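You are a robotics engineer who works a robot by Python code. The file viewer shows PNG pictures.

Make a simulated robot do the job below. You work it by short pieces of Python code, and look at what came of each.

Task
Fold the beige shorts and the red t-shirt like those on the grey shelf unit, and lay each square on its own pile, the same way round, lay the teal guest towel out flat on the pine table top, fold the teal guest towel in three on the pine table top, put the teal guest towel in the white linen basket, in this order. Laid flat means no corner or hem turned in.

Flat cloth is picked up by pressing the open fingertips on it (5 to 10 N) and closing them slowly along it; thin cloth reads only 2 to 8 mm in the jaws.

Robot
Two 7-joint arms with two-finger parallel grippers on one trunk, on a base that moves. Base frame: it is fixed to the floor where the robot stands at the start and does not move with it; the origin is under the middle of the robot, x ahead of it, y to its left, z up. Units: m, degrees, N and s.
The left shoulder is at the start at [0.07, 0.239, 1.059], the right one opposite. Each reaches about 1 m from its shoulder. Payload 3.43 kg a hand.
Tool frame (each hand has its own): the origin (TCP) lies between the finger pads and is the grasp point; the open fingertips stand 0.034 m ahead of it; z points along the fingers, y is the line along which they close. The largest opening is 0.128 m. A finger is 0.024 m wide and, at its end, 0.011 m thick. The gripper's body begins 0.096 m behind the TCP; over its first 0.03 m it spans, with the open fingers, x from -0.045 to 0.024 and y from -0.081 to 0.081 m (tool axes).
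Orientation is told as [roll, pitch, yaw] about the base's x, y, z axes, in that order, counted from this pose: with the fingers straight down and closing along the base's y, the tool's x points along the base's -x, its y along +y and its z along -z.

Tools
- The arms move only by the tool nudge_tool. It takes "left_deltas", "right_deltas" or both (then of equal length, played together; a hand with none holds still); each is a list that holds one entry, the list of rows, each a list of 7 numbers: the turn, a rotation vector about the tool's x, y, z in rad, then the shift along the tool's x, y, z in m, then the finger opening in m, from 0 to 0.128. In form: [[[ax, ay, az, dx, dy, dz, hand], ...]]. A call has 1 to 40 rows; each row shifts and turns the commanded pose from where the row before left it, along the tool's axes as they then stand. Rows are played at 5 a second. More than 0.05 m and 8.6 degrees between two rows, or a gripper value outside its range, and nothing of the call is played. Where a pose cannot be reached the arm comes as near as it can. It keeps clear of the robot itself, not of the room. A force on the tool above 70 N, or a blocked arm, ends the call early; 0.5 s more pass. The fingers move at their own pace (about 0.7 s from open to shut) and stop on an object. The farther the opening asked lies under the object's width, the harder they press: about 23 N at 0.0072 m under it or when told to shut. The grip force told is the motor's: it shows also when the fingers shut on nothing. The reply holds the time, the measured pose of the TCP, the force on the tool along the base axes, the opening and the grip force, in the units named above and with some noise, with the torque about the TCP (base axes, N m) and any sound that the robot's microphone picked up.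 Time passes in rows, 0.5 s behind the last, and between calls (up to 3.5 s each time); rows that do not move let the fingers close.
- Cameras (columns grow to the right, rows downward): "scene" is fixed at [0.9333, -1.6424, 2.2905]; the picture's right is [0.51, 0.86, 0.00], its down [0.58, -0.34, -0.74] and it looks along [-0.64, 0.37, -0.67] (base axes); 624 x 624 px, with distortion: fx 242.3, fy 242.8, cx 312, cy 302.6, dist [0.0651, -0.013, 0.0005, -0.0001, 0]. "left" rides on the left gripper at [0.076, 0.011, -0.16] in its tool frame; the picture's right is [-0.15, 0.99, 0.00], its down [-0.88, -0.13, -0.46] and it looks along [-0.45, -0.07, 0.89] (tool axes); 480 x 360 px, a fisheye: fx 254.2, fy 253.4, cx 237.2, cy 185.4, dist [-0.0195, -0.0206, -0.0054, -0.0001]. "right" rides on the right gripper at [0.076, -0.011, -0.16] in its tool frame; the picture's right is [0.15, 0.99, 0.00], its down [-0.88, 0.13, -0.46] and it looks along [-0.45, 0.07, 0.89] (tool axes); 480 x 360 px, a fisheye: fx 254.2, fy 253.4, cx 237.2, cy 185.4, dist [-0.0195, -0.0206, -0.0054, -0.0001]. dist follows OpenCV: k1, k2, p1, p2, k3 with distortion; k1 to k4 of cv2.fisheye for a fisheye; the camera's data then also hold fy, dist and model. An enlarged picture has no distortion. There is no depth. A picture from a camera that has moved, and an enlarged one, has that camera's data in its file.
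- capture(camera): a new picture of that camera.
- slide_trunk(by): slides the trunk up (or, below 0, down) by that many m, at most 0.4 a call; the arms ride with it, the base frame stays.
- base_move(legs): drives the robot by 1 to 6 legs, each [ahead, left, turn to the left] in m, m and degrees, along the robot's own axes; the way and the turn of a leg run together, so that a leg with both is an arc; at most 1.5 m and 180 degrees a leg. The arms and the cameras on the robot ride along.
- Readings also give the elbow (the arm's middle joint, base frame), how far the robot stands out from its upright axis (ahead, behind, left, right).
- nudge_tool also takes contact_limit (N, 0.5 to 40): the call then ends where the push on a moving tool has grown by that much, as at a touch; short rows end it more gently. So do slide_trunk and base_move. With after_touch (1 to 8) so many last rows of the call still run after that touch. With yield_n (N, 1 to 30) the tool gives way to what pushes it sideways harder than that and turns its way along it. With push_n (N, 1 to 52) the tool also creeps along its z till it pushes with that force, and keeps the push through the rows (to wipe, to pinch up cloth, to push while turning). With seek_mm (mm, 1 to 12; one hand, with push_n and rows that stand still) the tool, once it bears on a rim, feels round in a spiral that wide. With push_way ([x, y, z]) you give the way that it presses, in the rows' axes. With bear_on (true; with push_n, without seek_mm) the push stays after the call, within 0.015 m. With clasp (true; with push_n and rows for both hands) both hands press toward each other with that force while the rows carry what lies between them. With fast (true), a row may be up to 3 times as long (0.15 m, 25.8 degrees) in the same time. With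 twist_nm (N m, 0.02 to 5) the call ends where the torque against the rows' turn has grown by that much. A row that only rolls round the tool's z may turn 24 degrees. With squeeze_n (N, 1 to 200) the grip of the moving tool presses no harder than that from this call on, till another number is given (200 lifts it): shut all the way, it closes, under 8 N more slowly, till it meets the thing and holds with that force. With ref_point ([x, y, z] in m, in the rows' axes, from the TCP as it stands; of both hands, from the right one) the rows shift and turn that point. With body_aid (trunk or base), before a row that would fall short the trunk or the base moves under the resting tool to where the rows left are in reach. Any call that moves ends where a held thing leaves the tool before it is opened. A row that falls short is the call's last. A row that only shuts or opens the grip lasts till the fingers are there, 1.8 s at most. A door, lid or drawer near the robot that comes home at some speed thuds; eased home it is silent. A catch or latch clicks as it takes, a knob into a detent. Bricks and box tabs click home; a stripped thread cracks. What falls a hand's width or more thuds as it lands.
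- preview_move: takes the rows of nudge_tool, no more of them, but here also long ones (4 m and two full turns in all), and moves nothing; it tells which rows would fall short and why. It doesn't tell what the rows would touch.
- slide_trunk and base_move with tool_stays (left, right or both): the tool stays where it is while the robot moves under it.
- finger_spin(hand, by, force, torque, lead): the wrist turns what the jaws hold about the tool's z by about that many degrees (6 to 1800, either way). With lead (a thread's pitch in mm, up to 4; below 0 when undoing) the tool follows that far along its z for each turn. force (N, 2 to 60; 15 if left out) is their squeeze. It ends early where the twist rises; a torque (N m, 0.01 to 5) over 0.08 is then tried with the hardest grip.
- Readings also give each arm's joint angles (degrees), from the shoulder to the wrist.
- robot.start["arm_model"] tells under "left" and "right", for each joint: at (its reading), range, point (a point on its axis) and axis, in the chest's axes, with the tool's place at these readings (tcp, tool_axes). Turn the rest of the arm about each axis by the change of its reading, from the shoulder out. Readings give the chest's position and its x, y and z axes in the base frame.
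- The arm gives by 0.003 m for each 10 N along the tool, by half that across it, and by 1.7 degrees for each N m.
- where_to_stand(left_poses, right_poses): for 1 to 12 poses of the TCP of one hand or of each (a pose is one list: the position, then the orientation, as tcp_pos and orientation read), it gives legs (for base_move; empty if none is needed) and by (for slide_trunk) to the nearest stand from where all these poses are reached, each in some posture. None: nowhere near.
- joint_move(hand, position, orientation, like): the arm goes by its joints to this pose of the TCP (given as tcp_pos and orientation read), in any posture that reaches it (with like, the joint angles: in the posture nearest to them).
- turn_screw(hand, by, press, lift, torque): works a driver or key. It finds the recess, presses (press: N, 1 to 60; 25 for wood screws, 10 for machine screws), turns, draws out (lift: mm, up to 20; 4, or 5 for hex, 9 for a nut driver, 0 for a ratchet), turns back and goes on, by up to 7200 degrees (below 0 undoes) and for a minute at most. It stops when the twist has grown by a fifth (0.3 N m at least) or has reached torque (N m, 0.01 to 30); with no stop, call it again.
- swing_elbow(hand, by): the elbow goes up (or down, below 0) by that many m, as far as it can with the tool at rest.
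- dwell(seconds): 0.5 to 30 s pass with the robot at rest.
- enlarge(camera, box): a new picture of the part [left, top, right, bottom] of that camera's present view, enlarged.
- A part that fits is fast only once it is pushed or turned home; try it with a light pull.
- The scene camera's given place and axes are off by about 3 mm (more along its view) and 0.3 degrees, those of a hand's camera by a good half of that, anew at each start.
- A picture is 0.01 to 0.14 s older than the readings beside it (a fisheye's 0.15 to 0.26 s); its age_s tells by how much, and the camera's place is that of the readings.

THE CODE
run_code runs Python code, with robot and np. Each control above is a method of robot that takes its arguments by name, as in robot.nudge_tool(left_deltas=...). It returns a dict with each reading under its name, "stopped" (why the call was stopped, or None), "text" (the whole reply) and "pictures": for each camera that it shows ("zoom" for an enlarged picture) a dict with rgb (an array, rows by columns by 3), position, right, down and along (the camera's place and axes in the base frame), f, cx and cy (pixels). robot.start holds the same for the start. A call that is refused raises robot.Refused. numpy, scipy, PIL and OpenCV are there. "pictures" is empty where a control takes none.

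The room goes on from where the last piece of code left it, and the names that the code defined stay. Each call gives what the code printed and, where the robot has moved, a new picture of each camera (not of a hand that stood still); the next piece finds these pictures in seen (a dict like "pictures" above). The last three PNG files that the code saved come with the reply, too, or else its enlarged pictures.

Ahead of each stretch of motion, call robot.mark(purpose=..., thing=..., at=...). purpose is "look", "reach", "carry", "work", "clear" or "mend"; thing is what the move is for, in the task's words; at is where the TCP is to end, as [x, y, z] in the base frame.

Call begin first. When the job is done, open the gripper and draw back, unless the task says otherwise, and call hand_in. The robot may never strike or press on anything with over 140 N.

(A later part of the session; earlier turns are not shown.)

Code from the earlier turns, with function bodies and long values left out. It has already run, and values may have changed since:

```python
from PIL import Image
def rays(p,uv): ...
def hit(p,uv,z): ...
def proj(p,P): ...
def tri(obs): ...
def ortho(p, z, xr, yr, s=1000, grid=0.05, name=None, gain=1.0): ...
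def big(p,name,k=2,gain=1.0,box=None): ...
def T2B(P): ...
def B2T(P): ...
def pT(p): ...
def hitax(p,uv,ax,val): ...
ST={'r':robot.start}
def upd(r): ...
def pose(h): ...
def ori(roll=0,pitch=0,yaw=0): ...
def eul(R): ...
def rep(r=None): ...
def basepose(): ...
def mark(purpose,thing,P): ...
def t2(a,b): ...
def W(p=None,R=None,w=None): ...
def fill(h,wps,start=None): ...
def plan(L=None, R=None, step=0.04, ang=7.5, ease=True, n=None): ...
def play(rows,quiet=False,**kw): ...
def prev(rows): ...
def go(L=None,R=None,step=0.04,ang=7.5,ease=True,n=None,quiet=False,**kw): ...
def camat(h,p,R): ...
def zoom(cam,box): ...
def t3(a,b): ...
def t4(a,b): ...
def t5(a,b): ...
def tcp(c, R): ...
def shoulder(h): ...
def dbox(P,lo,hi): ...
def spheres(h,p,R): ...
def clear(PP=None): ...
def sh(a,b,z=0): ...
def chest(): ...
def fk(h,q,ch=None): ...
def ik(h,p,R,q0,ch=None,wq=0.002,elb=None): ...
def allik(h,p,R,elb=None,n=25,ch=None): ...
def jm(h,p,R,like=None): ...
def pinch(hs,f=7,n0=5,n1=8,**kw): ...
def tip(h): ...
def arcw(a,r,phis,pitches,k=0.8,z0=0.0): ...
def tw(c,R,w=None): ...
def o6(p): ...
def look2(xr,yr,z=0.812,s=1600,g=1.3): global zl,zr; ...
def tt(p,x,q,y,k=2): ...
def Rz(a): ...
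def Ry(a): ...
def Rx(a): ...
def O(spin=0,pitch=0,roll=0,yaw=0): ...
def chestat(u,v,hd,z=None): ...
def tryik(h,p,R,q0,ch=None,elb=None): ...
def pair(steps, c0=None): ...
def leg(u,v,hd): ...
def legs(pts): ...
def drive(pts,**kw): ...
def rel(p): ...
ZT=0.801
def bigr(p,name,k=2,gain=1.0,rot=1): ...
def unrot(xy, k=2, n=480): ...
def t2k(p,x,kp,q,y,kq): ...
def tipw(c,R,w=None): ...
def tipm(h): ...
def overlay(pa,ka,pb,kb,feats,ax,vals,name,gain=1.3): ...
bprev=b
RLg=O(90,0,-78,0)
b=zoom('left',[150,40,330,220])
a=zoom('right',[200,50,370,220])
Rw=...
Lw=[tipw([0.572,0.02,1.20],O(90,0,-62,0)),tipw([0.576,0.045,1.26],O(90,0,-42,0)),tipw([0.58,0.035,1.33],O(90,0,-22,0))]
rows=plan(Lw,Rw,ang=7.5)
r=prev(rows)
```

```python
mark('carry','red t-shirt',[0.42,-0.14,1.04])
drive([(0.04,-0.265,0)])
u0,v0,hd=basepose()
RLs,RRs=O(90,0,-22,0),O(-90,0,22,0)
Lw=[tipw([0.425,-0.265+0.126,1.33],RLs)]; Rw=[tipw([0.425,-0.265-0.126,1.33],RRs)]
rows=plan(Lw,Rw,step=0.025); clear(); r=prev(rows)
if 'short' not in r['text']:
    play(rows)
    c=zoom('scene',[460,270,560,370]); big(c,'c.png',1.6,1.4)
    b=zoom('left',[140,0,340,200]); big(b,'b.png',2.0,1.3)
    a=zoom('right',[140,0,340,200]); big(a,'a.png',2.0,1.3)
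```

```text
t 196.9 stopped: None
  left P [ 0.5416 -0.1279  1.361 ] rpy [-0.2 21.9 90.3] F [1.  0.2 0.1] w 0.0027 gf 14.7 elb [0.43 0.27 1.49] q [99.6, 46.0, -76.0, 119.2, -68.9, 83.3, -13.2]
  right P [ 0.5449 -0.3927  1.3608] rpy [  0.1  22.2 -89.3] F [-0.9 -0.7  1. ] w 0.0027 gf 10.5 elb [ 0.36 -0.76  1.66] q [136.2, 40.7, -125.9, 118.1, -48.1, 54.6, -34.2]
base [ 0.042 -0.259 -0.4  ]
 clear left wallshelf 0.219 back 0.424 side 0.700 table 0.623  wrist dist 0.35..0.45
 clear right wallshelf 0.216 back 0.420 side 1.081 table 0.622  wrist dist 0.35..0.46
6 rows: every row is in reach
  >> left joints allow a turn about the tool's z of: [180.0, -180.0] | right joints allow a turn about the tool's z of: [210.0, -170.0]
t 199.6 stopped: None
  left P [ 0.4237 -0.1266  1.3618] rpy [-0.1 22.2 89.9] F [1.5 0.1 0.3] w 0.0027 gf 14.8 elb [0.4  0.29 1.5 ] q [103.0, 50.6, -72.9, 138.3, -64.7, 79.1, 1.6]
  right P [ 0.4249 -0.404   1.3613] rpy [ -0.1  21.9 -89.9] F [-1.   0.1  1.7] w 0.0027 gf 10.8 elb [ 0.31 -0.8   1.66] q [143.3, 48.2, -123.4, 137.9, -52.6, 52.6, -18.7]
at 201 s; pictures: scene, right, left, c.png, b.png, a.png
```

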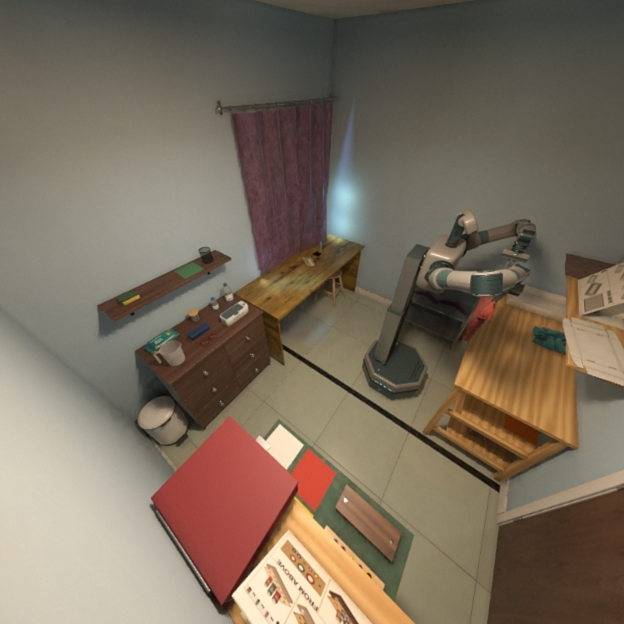

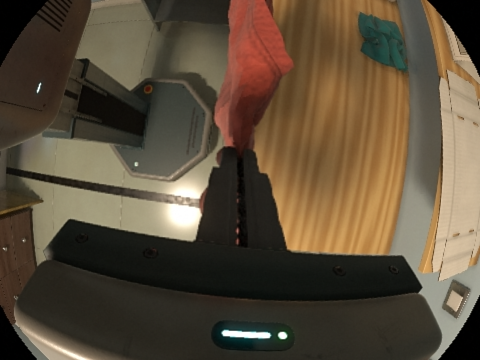

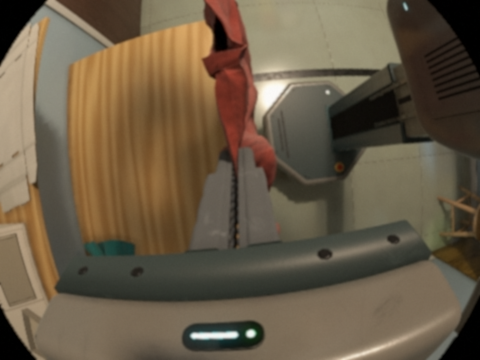

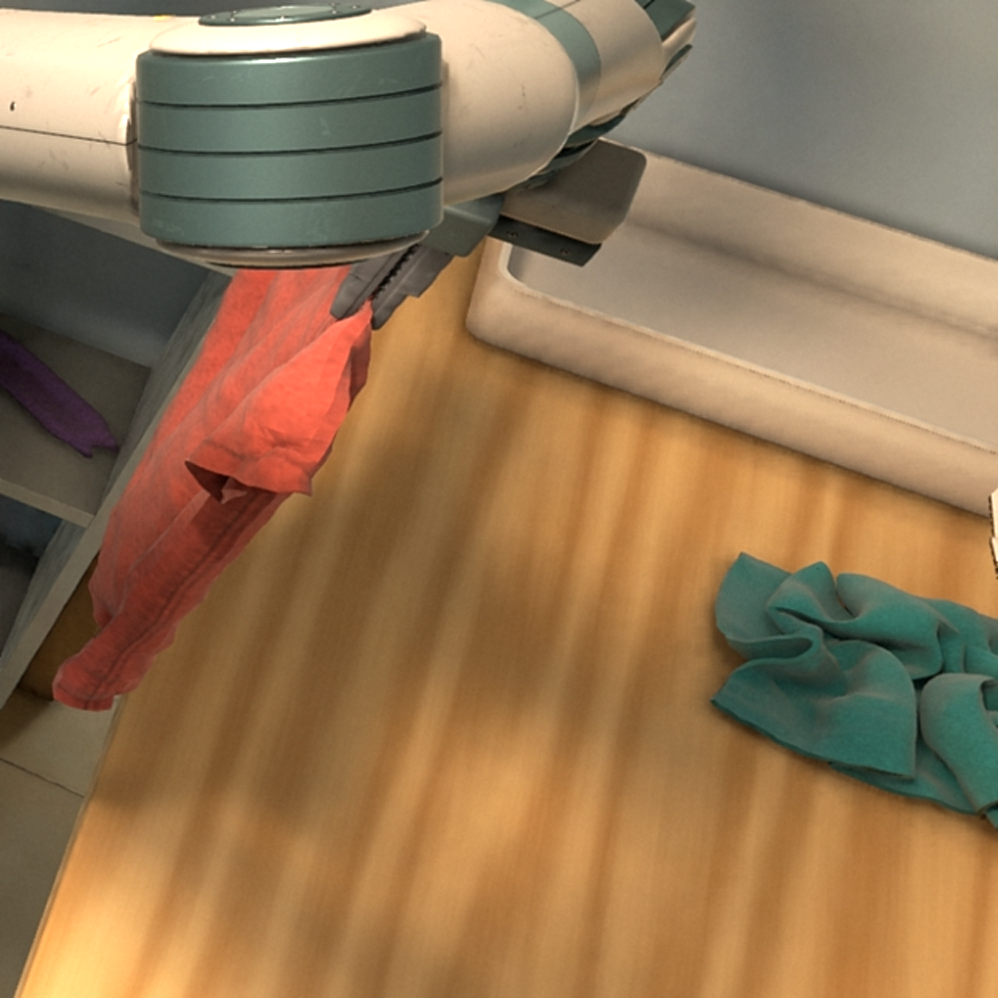

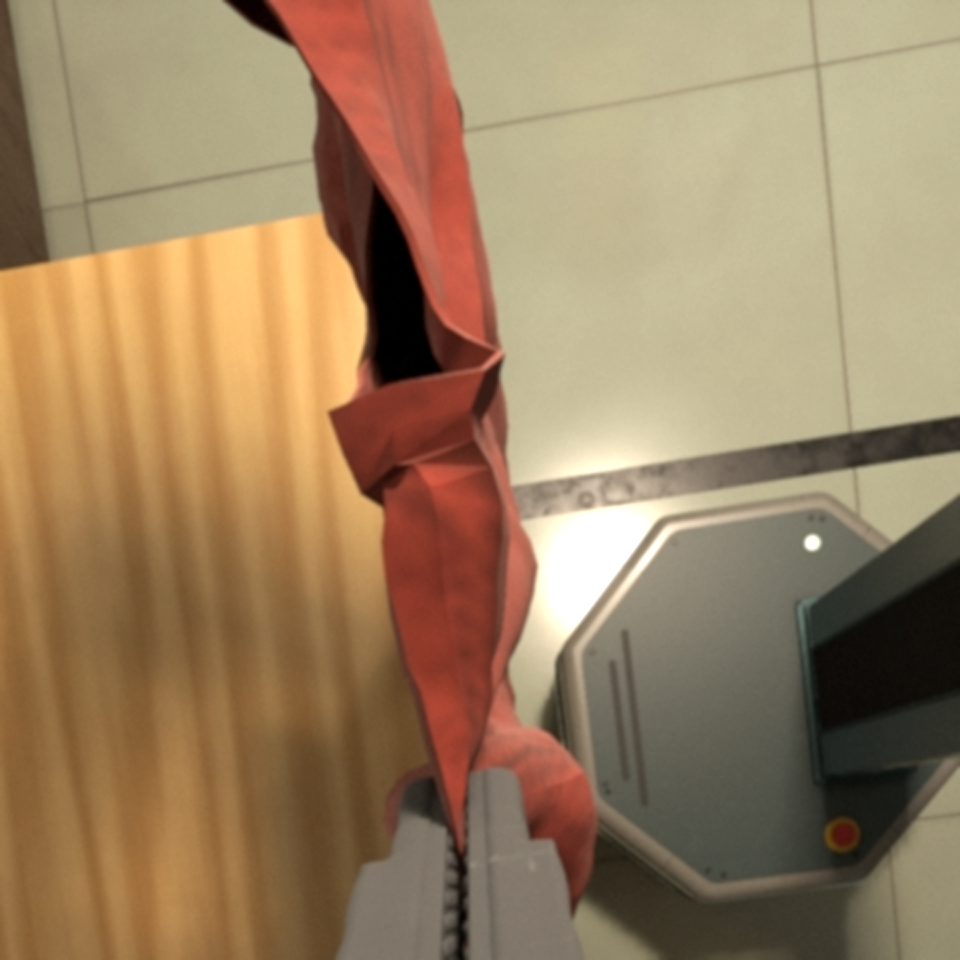

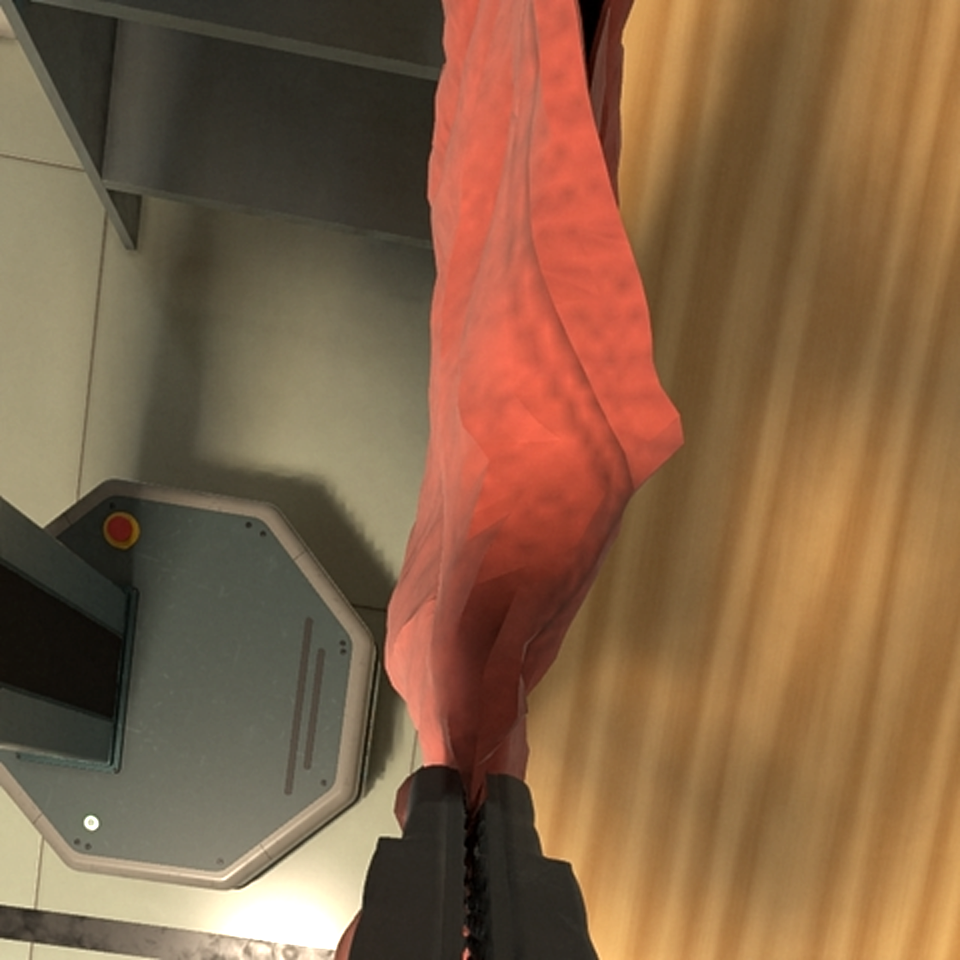

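```python
mark('work','red t-shirt',[0.89,-0.13,0.85])
r=upd(robot.slide_trunk(by=-0.32)); rep(r)
vc=-0.265; hw=0.125
def both(u,z,pitch,roll=22,hw=hw):
    return tipw([u,vc+hw,z],Ry(pitch)@O(90,0,-roll,0)),tipw([u,vc-hw,z],Ry(pitch)@O(-90,0,roll,0))
ws=[both(0.47,0.94,0),both(0.55,0.875,0),both(0.68,0.855,-3),both(0.80,0.84,-12),both(0.895,0.826,-22)]
rows=plan([w[0] for w in ws],[w[1] for w in ws],step=0.024); clear(); r=prev(rows)
if 'short' not in r['text']:
    play(rows)
    c=zoom('scene',[465,320,585,420]); big(c,'c.png',1.6,1.3)
    look2((0.4,1.05),(-0.62,0.1),z=0.806,s=1200)
```

```text
t 205.7 stopped: None
  left P [ 0.4228 -0.1264  1.0429] rpy [-0.1 22.1 89.9] F [ 0.6 -0.1  0.6] w 0.0027 gf 14.1 elb [0.4  0.29 1.18] q [103.2, 50.6, -73.0, 138.2, -64.6, 79.1, 1.5]
  right P [ 0.4241 -0.4041  1.0424] rpy [ -0.1  21.9 -89.9] F [-0.5  0.1  2.4] w 0.0027 gf 10.8 elb [ 0.31 -0.8   1.34] q [143.7, 48.1, -123.8, 137.8, -52.3, 52.4, -18.9]
 clear left wallshelf 0.034 back 0.124 side 0.700 table 0.089  wrist dist 0.35..0.69
 clear right wallshelf 0.034 back 0.124 side 1.090 table 0.089  wrist dist 0.35..0.69
23 rows: every row is in reach
  >> left joints allow a turn about the tool's z of: [110.0, -230.0] | right joints allow a turn about the tool's z of: [260.0, -110.0]
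t 211.8 stopped: None
  left P [ 0.8844 -0.1266  0.8531] rpy [-23.4  20.4  81.2] F [ 1.3 -0.5 -0.4] w 0.0027 gf 14.3 elb [0.51 0.14 1.06] q [82.7, 26.0, -82.6, 63.1, -91.5, 60.5, -59.5]
  right P [ 0.8843 -0.4025  0.8553] rpy [ 23.7  20.4 -81.5] F [-0.2 -0.1  0.6] w 0.0027 gf 10.7 elb [ 0.51 -0.65  1.14] q [96.9, 24.9, -113.5, 63.5, -66.3, 44.4, -63.6]
at 212 s; pictures: scene, right, left, c.png, o1.png, o2.png
```

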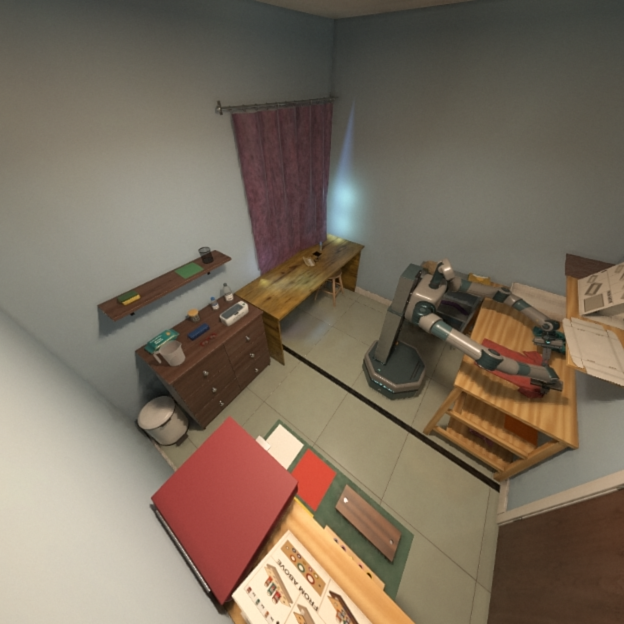

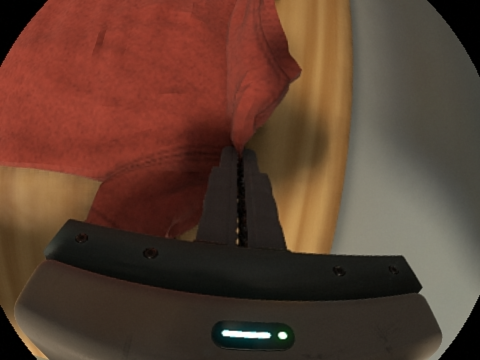

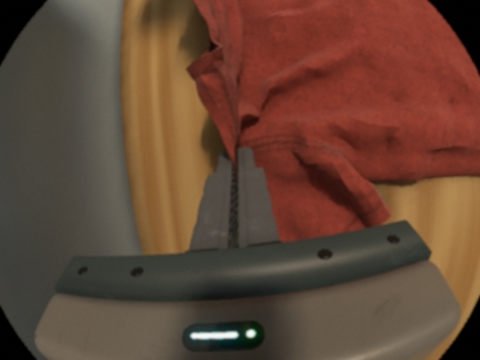

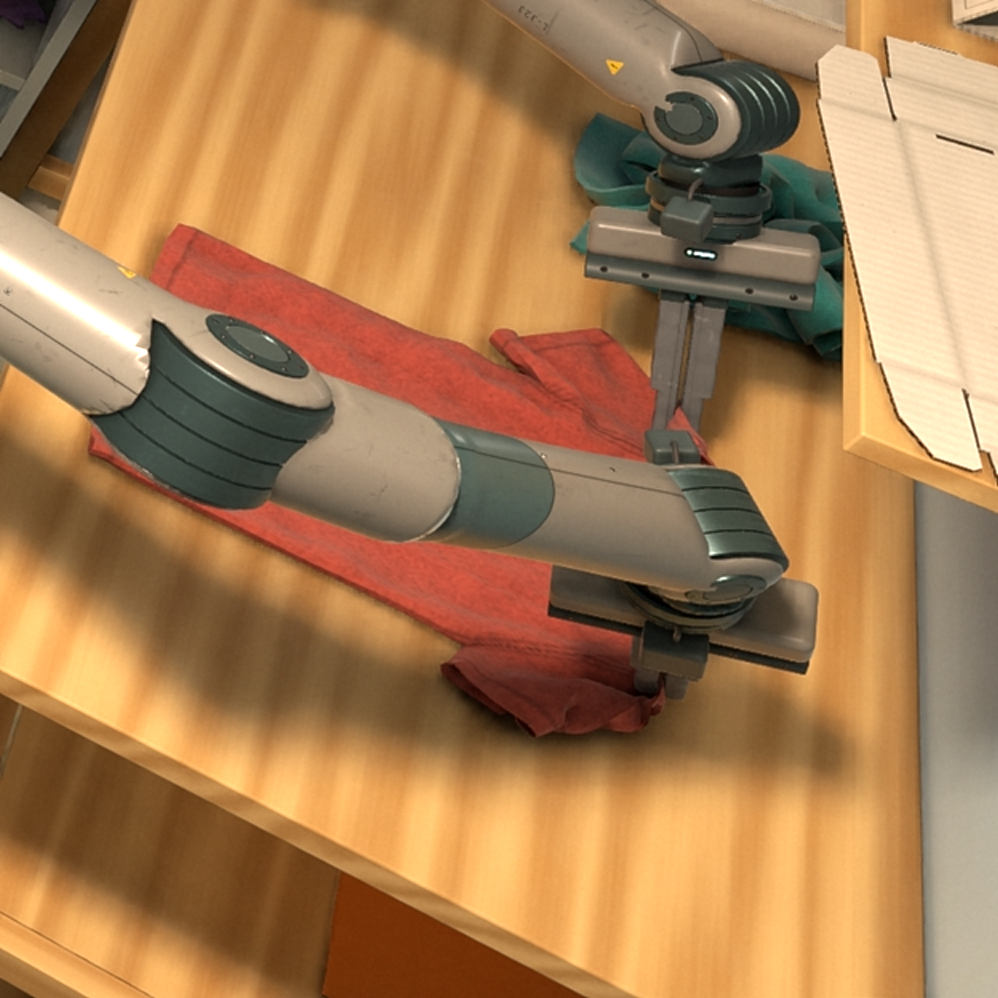

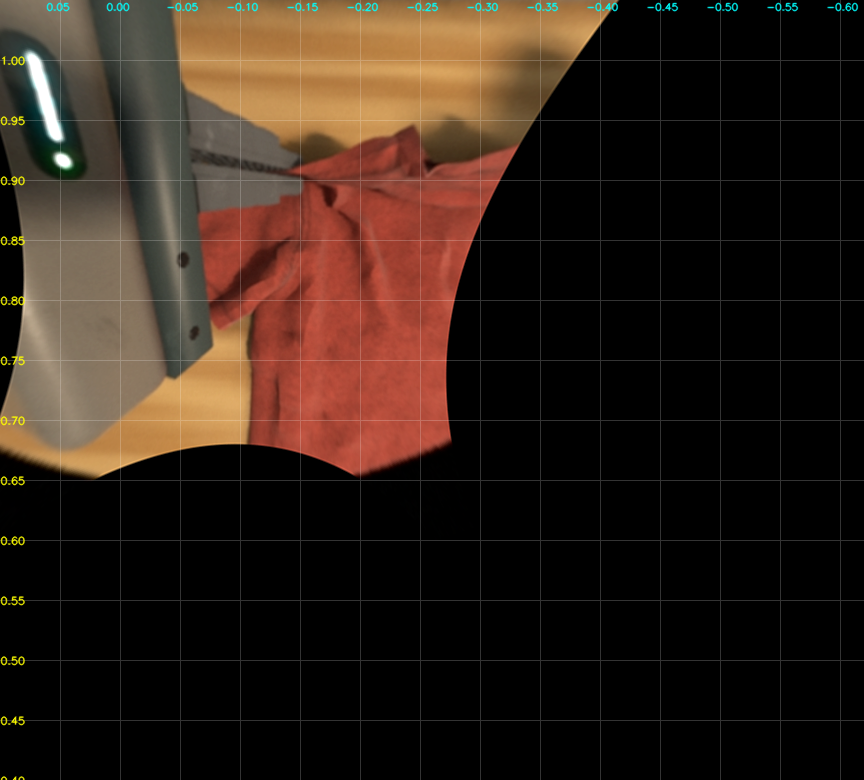

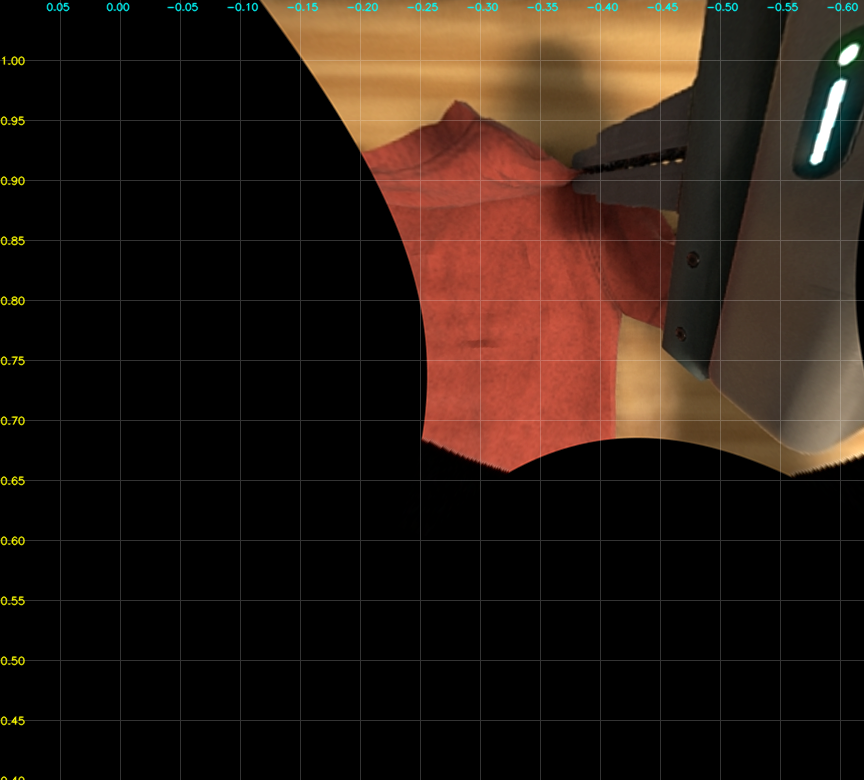

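```python
ws=[both(0.905,0.822,-20)]
rows=plan([w[0] for w in ws],[w[1] for w in ws],step=0.01)
for h in rows: rows[h]+=[[0,0,0,0,0,0,w] for w in (0.02,0.04,0.04)]
mark('clear','red t-shirt',[0.72,-0.08,0.98])
play(rows,quiet=True)
w1=both(0.905,0.87,-28)
Lw=[w1[0],tipw([0.83,-0.09,0.92],O(45,-36,-10)),tipw([0.76,-0.07,0.96],O(0,-36,0))]
Rw=[w1[1],tipw([0.76,-0.40,0.93],O(-45,-25,10)),tipw([0.60,-0.33,0.99],O(0,-22,0))]
rows=plan(Lw,Rw,step=0.04,ang=8); clear(); r=prev(rows)
if 'short' not in r['text']:
    play(rows)
    look2((0.45,1.02),(-0.56,0.05),z=0.805,s=1600)
    c=zoom('scene',[465,320,585,420]); big(c,'c.png',1.5,1.3)
```

```text
>> left joints allow a turn about the tool's z of: [100.0, -230.0] | right joints allow a turn about the tool's z of: [260.0, -100.0]
 clear left wallshelf -0.001 back 0.110 side 0.701 table 0.089  wrist dist 0.49..0.71
 clear right wallshelf -0.012 back 0.109 side 0.965 table 0.088  wrist dist 0.44..0.71
15 rows: every row is in reach
  >> left joints allow a turn about the tool's z of: [70.0, -300.0] | right joints allow a turn about the tool's z of: [270.0, -80.0]
t 217.1 stopped: None
  left P [ 0.7396 -0.0697  0.9875] rpy [  0.  -36.1   0.1] F [ 1.2 -0.6 -2.2] w 0.0398 gf 0.1 elb [0.45 0.23 1.2 ] q [105.8, 40.5, -99.9, 111.2, -113.7, 74.9, -104.6]
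  right P [ 0.5875 -0.3304  1.0209] rpy [  0.1 -22.1  -0.1] F [ 1.6 -0.1 -1.3] w 0.0398 gf 0.0 elb [ 0.42 -0.63  1.38] q [133.9, 21.5, -120.0, 121.3, -82.7, 61.5, -87.4]
at 217 s; pictures: scene, right, left, o1.png, o2.png, c.png
```

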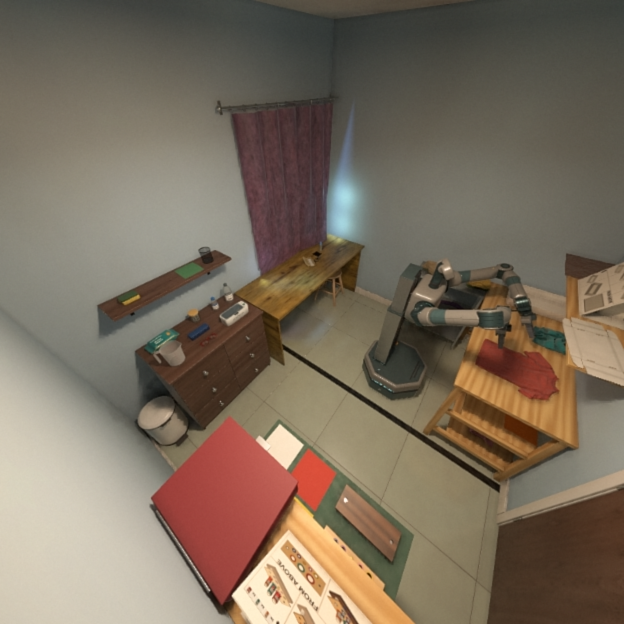

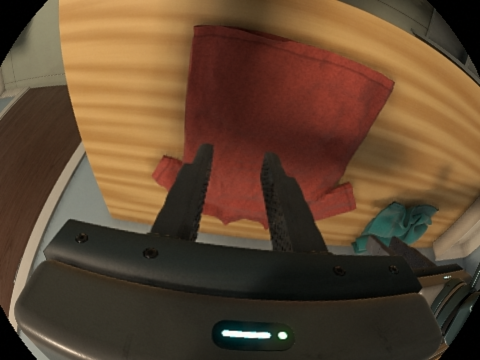

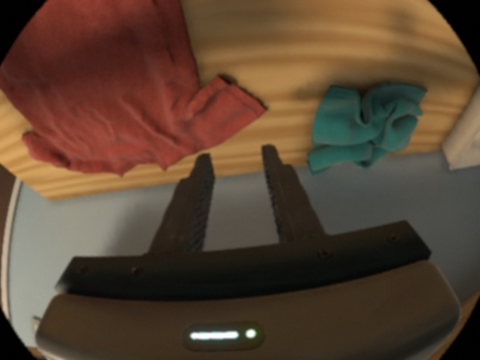

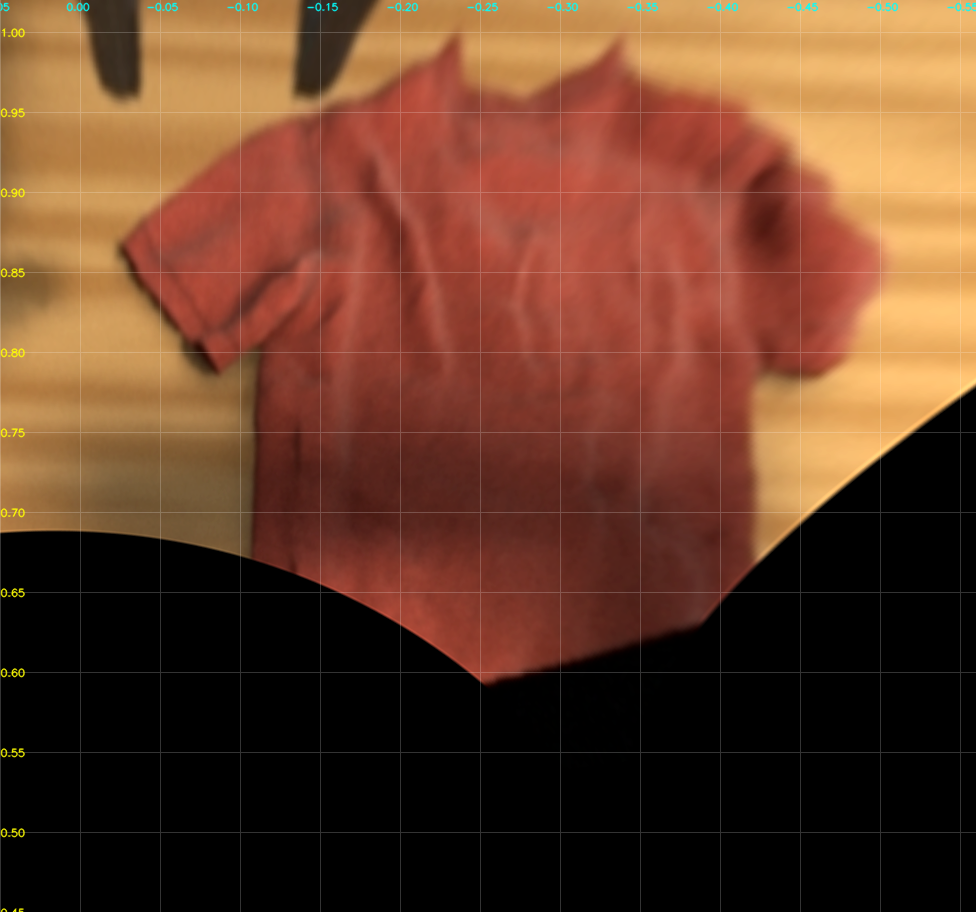

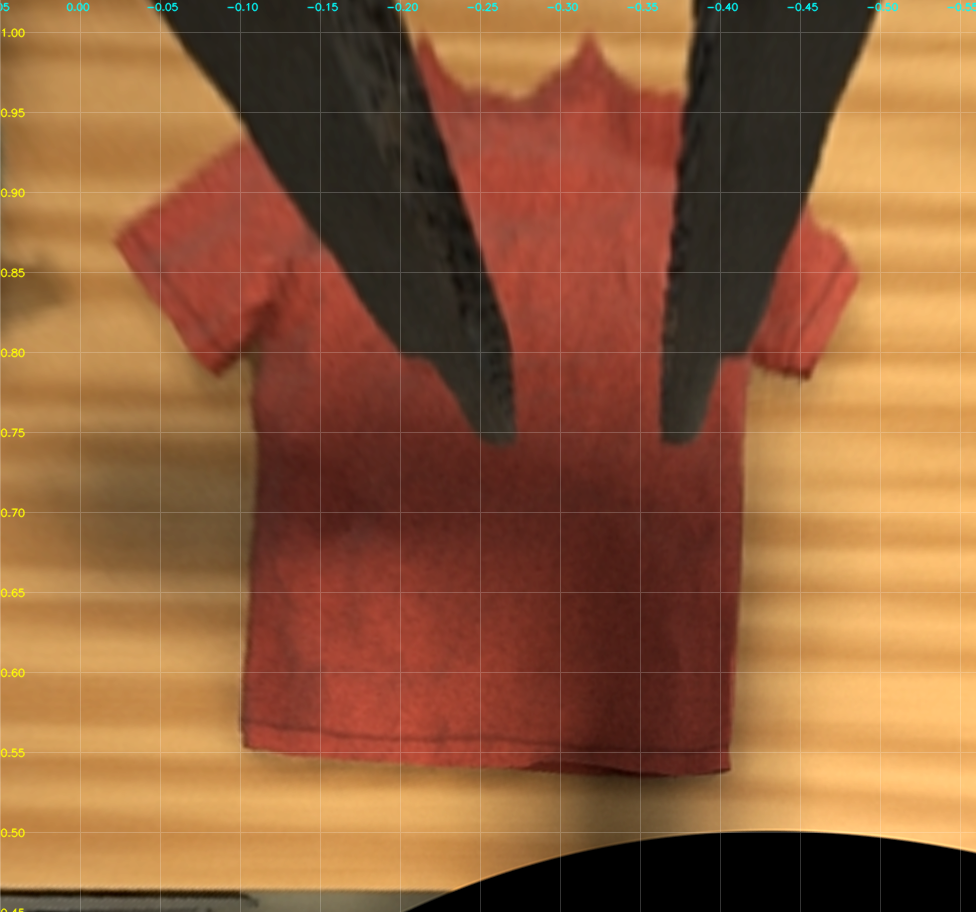

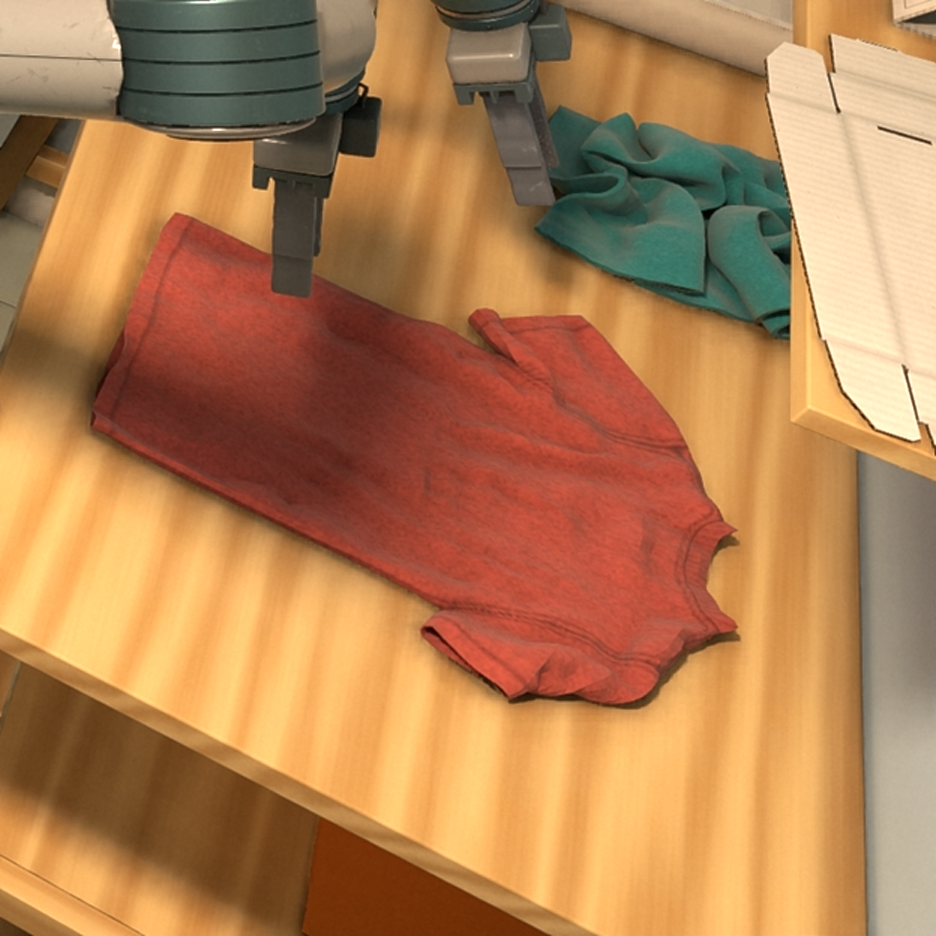

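```python
def swivel(h):
    p,R=pose(h); w=p-0.236*R[:,2]; sh_=shoulder(h); e=(w-sh_)/np.linalg.norm(w-sh_); el=B2T(ST['r'][h+'_elbow'])-sh_; el-=e*(el@e)
    up=np.array([0,0,1.])-e*e[2]; up/=np.linalg.norm(up); return el@up/np.linalg.norm(el)
_sp=spheres
def clear(PP=None,extra=0.25):
    ok=True
    for h,(P,Q) in (PP or plan.last).items():
        k=min(0.95,swivel(h)+extra); a=b=c=t=9; ds=[]
        for p,R in zip(P,Q):
            C,r,d=_sp(h,p,R); ds.append(d)
            w=C[1]; s_=shoulder(h); e=(w-s_)/d; x=(d*d+0.43**2-0.338**2)/(2*d); hh=np.sqrt(max(0.43**2-x*x,0)); up=np.array([0,0,1.])-e*e[2]; up/=np.linalg.norm(up)
            el=s_+e*x+up*hh*k
            for j,f in enumerate((0.25,0.5,0.75,1)): C[6+j]=w+(el-w)*f
            a=min(a,(dbox(C,(0.77,-0.545,1.185),(1.1,0.8,1.26))-r).min(),dbox(p+0.034*R[:,2],(0.77,-0.545,1.185),(1.1,0.8,1.26))-0.02)
            b=min(b,(1.06-C[:,0]-r).min()); c=min(c,(0.73-C[:7,1]-r[:7]).min())
            t=min(t,(dbox(C,(0.46,-0.64,0),(1.06,0.73,ZT))-r).min())
        print(' clear',h,'wallshelf %.3f back %.3f side %.3f table %.3f  wrist dist %.2f..%.2f'%(a,b,c,t,min(ds),max(ds)))
        ok&=min(a,b,c,t)>0.0
    return ok
def safe(rows):
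    ok=clear(); r=prev(rows); ok=ok and 'every row is in reach' in r['text']
    if not ok: print('NOT PLAYED')
    return ok
RF,RN=O(0,-38,0,-2),O(0,-20,0,-2)
pf=np.array([0.868,-0.064,0.812]); pn=np.array([0.574,-0.121,0.812])
rows=plan([tw(pf+[-0.05,0,0.07],RF,0.04),tw(pf+[-0.01,0,0.02],RF),tw(pf,RF)],[tw(pn+[0,-0.07,0.09],RN,0.033),tw(pn+[0,-0.005,0.025],RN),tw(pn,RN)],step=0.035)
if safe(rows):
    mark('reach','red t-shirt',tcp(pf,RF))
    play(rows,quiet=True)
    mark('work','red t-shirt',tcp(pf,RF))
    pinch(['left','right'],f=7,n0=4,n1=6); print(tip('left'),tip('right'))
```

```text
clear left wallshelf 0.065 back 0.223 side 0.696 table 0.092  wrist dist 0.49..0.60
 clear right wallshelf 0.164 back 0.453 side 0.755 table 0.119  wrist dist 0.44..0.54
10 rows: every row is in reach
  >> left joints allow a turn about the tool's z of: [80.0, -330.0] | right joints allow a turn about the tool's z of: [240.0, -100.0]
  >> left joints allow a turn about the tool's z of: [80.0, -330.0] | right joints allow a turn about the tool's z of: [240.0, -100.0]
t 228.5 stopped: None
  left P [ 0.859  -0.0639  0.8364] rpy [  0.2 -38.4  -2.2] F [ 0.1 -0.1  6.6] w 0.0027 gf 22.3 elb [0.49 0.18 1.1 ] q [90.8, 32.7, -104.4, 86.6, -124.8, 55.9, -113.0]
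  right P [ 0.5706 -0.1227  0.8389] rpy [ -0.4 -20.4  -1.6] F [ 0.4 -0.6  7.7] w 0.0052 gf 3.5 elb [ 0.5  -0.39  1.26] q [114.3, -10.8, -121.9, 102.5, -93.3, 58.2, -65.5]
[ 0.8707 -0.0643  0.8023] [ 0.5712 -0.123   0.8029]
at 229 s; pictures: scene, right, left
```

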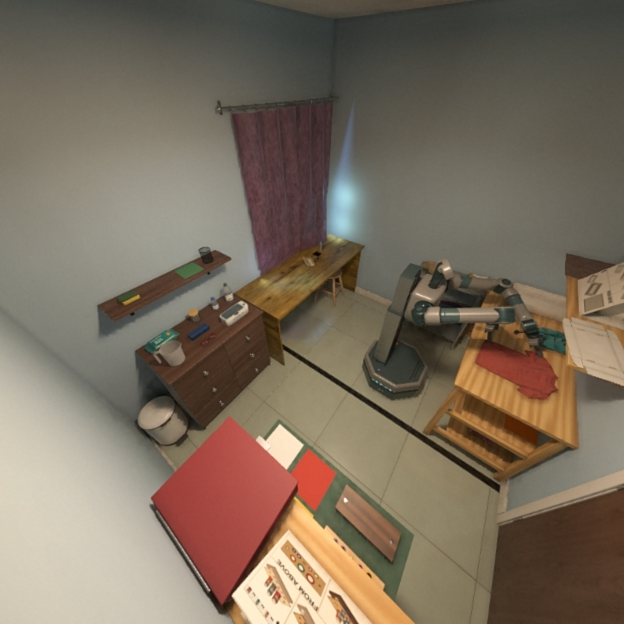

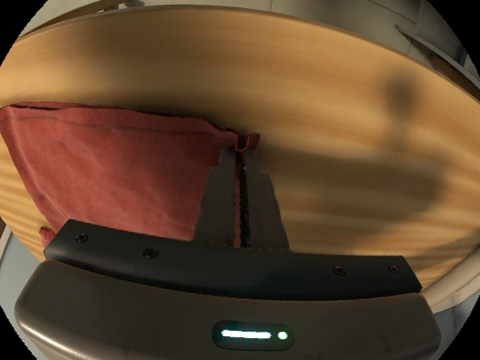

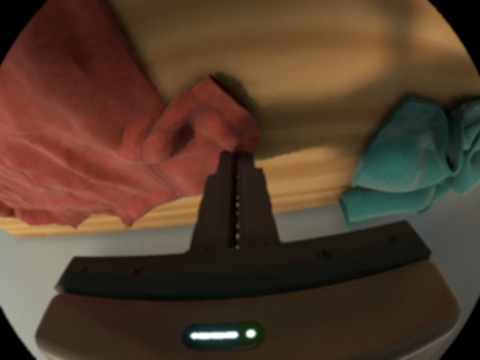

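```python
c2=zoom('scene',[465,320,585,420])
i1=ortho(c,0.805,(0.48,1.03),(-0.53,0.03),s=1100); i2=ortho(c2,0.805,(0.48,1.03),(-0.53,0.03),s=1100)
Image.fromarray(np.hstack([i1,i2])).save('o1.png')
```

```text
at 229 s; pictures: o1.png
```

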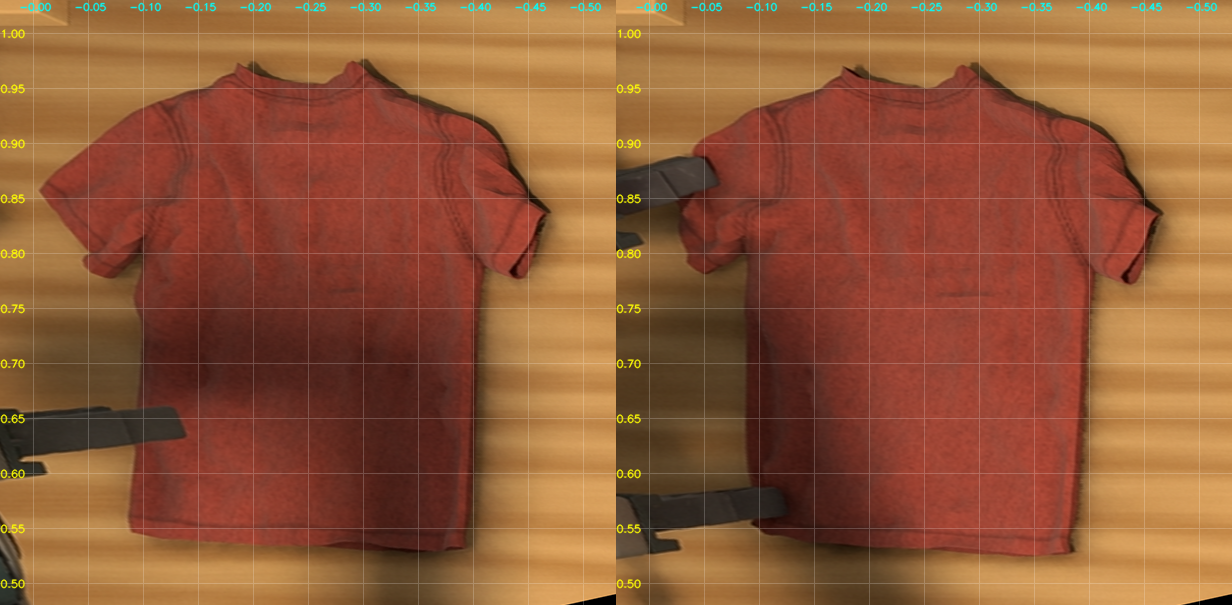

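```python
tl,tr=tip('left'),tip('right')
RF2=O(0,-42,0,-2)
Lw=[tw([0.868,-0.115,0.85],RF2),tw([0.866,-0.172,0.885],RF2),tw([0.864,-0.228,0.858],RF2),tw([0.862,-0.274,0.819],RF)]
Rw=[tw([0.571,-0.141,0.823],RN),tw([0.571,-0.161,0.836],RN),tw([0.570,-0.182,0.829],RN),tw([0.569,-0.199,0.815],RN)]
rows=plan(Lw,Rw,step=0.02)
if safe(rows):
    mark('work','red t-shirt',Lw[-1][0])
    play(rows)
    c=zoom('scene',[465,320,585,420]); big(c,'c.png',1.5,1.3)
    ortho(c,0.805,(0.48,1.03),(-0.53,0.03),s=1500,name='o1.png')
```

```text
clear left wallshelf 0.051 back 0.222 side 0.697 table 0.082  wrist dist 0.59..0.65
 clear right wallshelf 0.227 back 0.465 side 0.756 table 0.109  wrist dist 0.49..0.54
14 rows: every row is in reach
  >> left joints allow a turn about the tool's z of: [80.0, -200.0] | right joints allow a turn about the tool's z of: [240.0, -110.0]
t 231.9 stopped: None
  left P [ 0.8505 -0.2733  0.8479] rpy [ -0.2 -37.7  -2.1] F [ 1.1 -0.  -1.8] w 0.0026 gf 21.9 elb [0.54 0.02 1.1 ] q [90.2, 10.1, -101.6, 76.6, -124.5, 65.3, -103.8]
  right P [ 0.5685 -0.1987  0.8475] rpy [  0.1 -19.9  -2.3] F [0.7 0.4 0.1] w 0.003 gf 23.3 elb [ 0.5  -0.46  1.28] q [116.6, -1.6, -123.9, 113.3, -97.8, 56.7, -62.7]
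at 232 s; pictures: scene, right, left, c.png, o1.png
```

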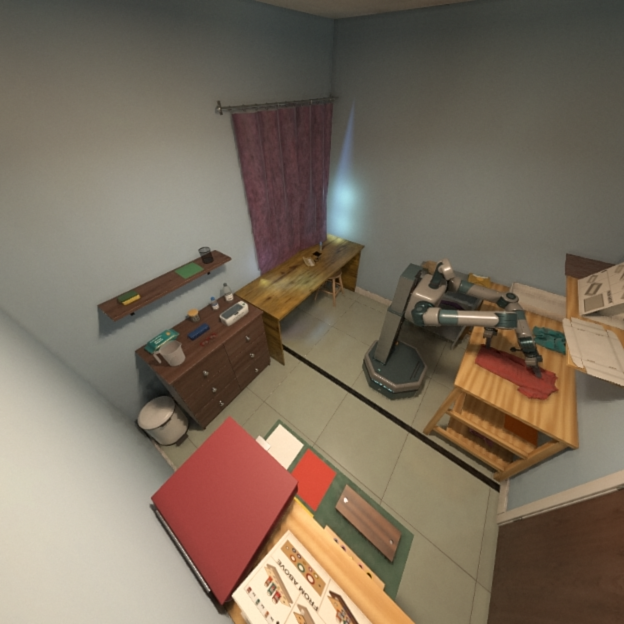

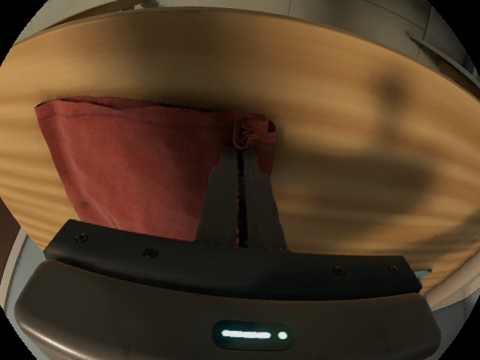

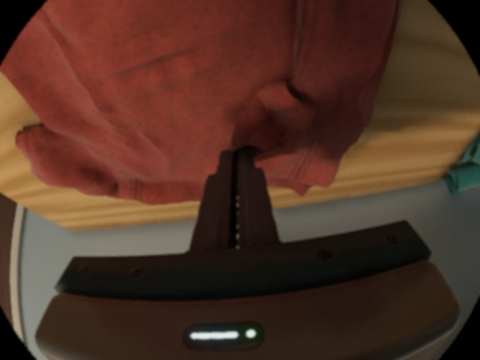

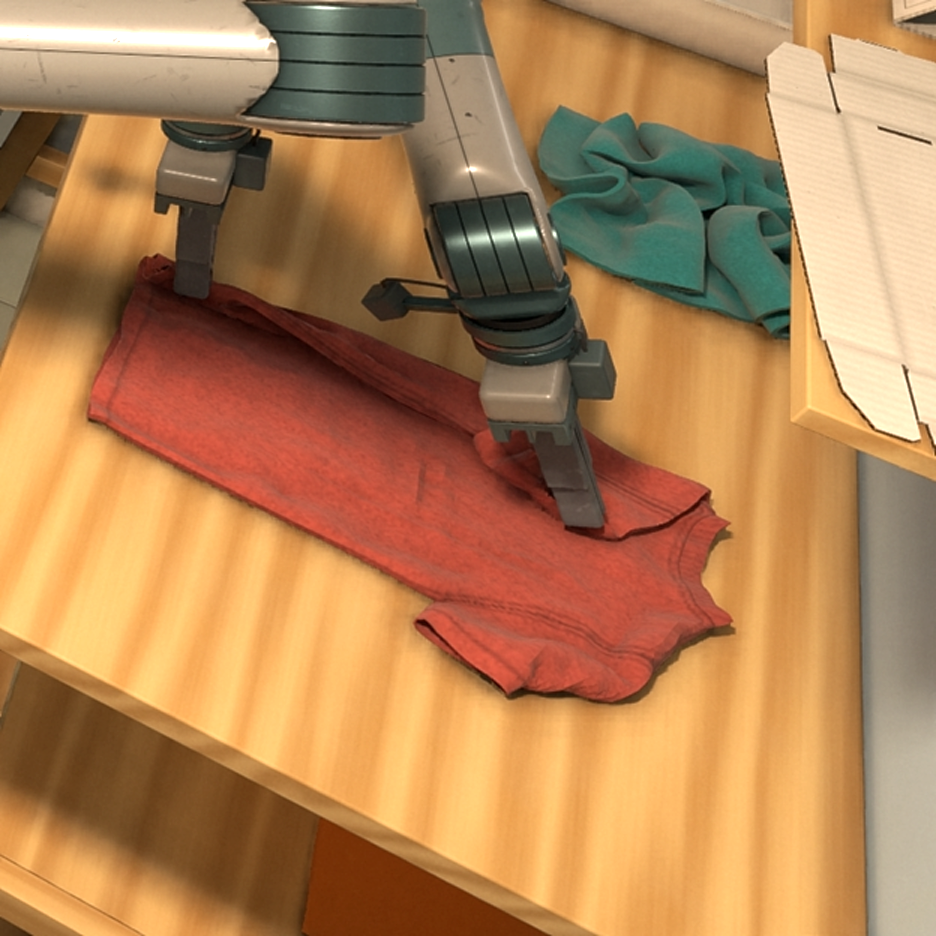

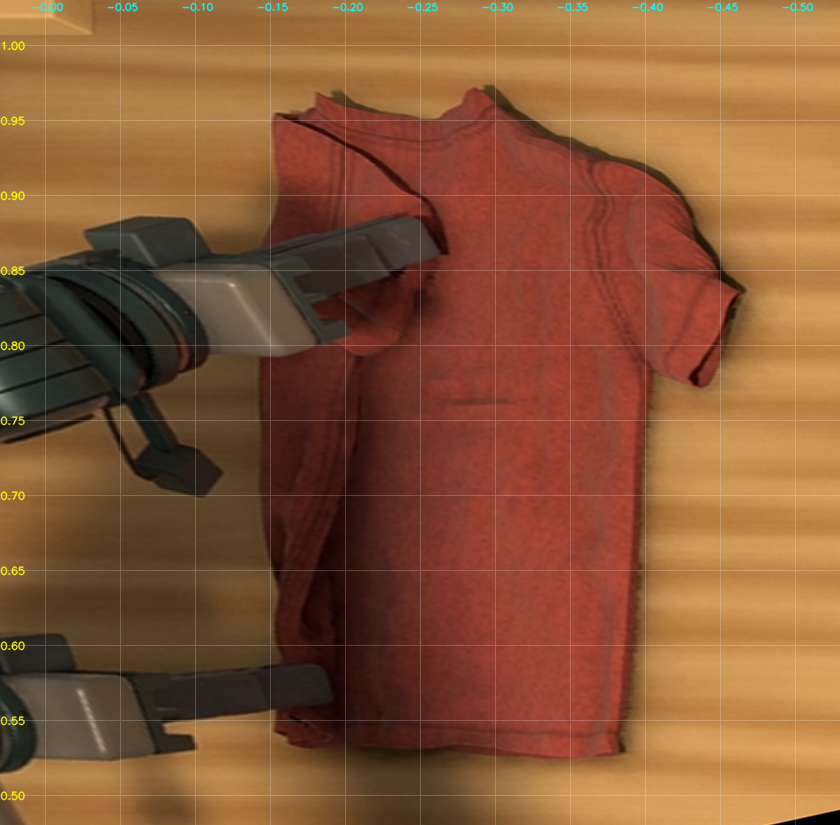

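```python
def release_sweep(dirs,dist,w=0.03,zs=None,up=0.03):
    # open while the trailing finger stays put, then stroke on, then rise
    wps={}; first={}
    for h,d in dirs.items():
        t=tip(h); R=pose(h)[1]; d=np.array(d,float); z=t[2] if not zs else zs[h]
        e=t+d*(w/2); e2=t+d*(w/2+dist[h]); e2[2]=z
        wps[h]=[tw(e,R,w),tw(e2,R),tw(e2+d*0.01+[0,0,up],R)]
    return wps
wps=release_sweep({'left':(0,-1,0),'right':(0,-1,0)},{'left':0.055,'right':0.05},zs={'left':0.816,'right':0.813})
rows=plan(wps['left'],wps['right'],step=0.012)
for h in rows: rows[h]=[[0,0,0,0,0,0,0.014]]+[x[:6]+[max(x[6],0.022)] for x in rows[h]]
mark('clear','red t-shirt',wps['left'][-1][0])
if safe(rows):
    play(rows,quiet=True)
    Lw=[tw([0.80,-0.22,0.90],O(0,-38,0,-2),0.033),tw([0.70,-0.16,0.96],O(0,-28,0,-2)),tw([0.60,-0.22,0.96],O(0,-22,0,-2))]
    Rw=[tw([0.58,-0.42,0.90],O(0,-22,0,-2),0.04),tw([0.66,-0.48,0.92],O(0,-32,0,-2)),tw([0.76,-0.47,0.92],O(0,-38,0,-2))]
    rows=plan(Lw,Rw,step=0.042)
    if safe(rows):
        mark('reach','red t-shirt',[0.83,-0.455,0.84])
        play(rows)
        look2((0.48,1.02),(-0.56,-0.08),z=0.808,s=1700)
        c=zoom('scene',[465,320,585,420]); big(c,'c.png',1.5,1.3)
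```

```text
clear left wallshelf 0.066 back 0.228 side 0.906 table 0.095  wrist dist 0.65..0.68
 clear right wallshelf 0.226 back 0.467 side 0.833 table 0.118  wrist dist 0.44..0.48
11 rows: every row is in reach
  >> left joints allow a turn about the tool's z of: [70.0, -220.0] | right joints allow a turn about the tool's z of: [240.0, -100.0]
 clear left wallshelf 0.061 back 0.228 side 0.794 table 0.128  wrist dist 0.45..0.68
 clear right wallshelf 0.087 back 0.331 side 0.908 table 0.149  wrist dist 0.39..0.49
11 rows: every row is in reach
  >> left joints allow a turn about the tool's z of: [80.0, -260.0] | right joints allow a turn about the tool's z of: [310.0, -90.0]
t 239.0 stopped: None
  left P [ 0.5985 -0.2201  0.9957] rpy [  0.  -22.2  -2.1] F [ 0.9 -0.3 -0.9] w 0.0326 gf 0.1 elb [0.5  0.12 1.23] q [107.1, 23.8, -91.9, 118.9, -96.2, 88.1, -86.5]
  right P [ 0.7485 -0.4693  0.9552] rpy [  0.  -38.   -1.9] F [ 1.6 -0.5 -1.7] w 0.039 gf 0.0 elb [ 0.43 -0.74  1.26] q [118.0, 37.0, -123.4, 111.5, -115.6, 58.8, -94.1]
at 239 s; pictures: scene, right, left, o1.png, o2.png, c.png
```

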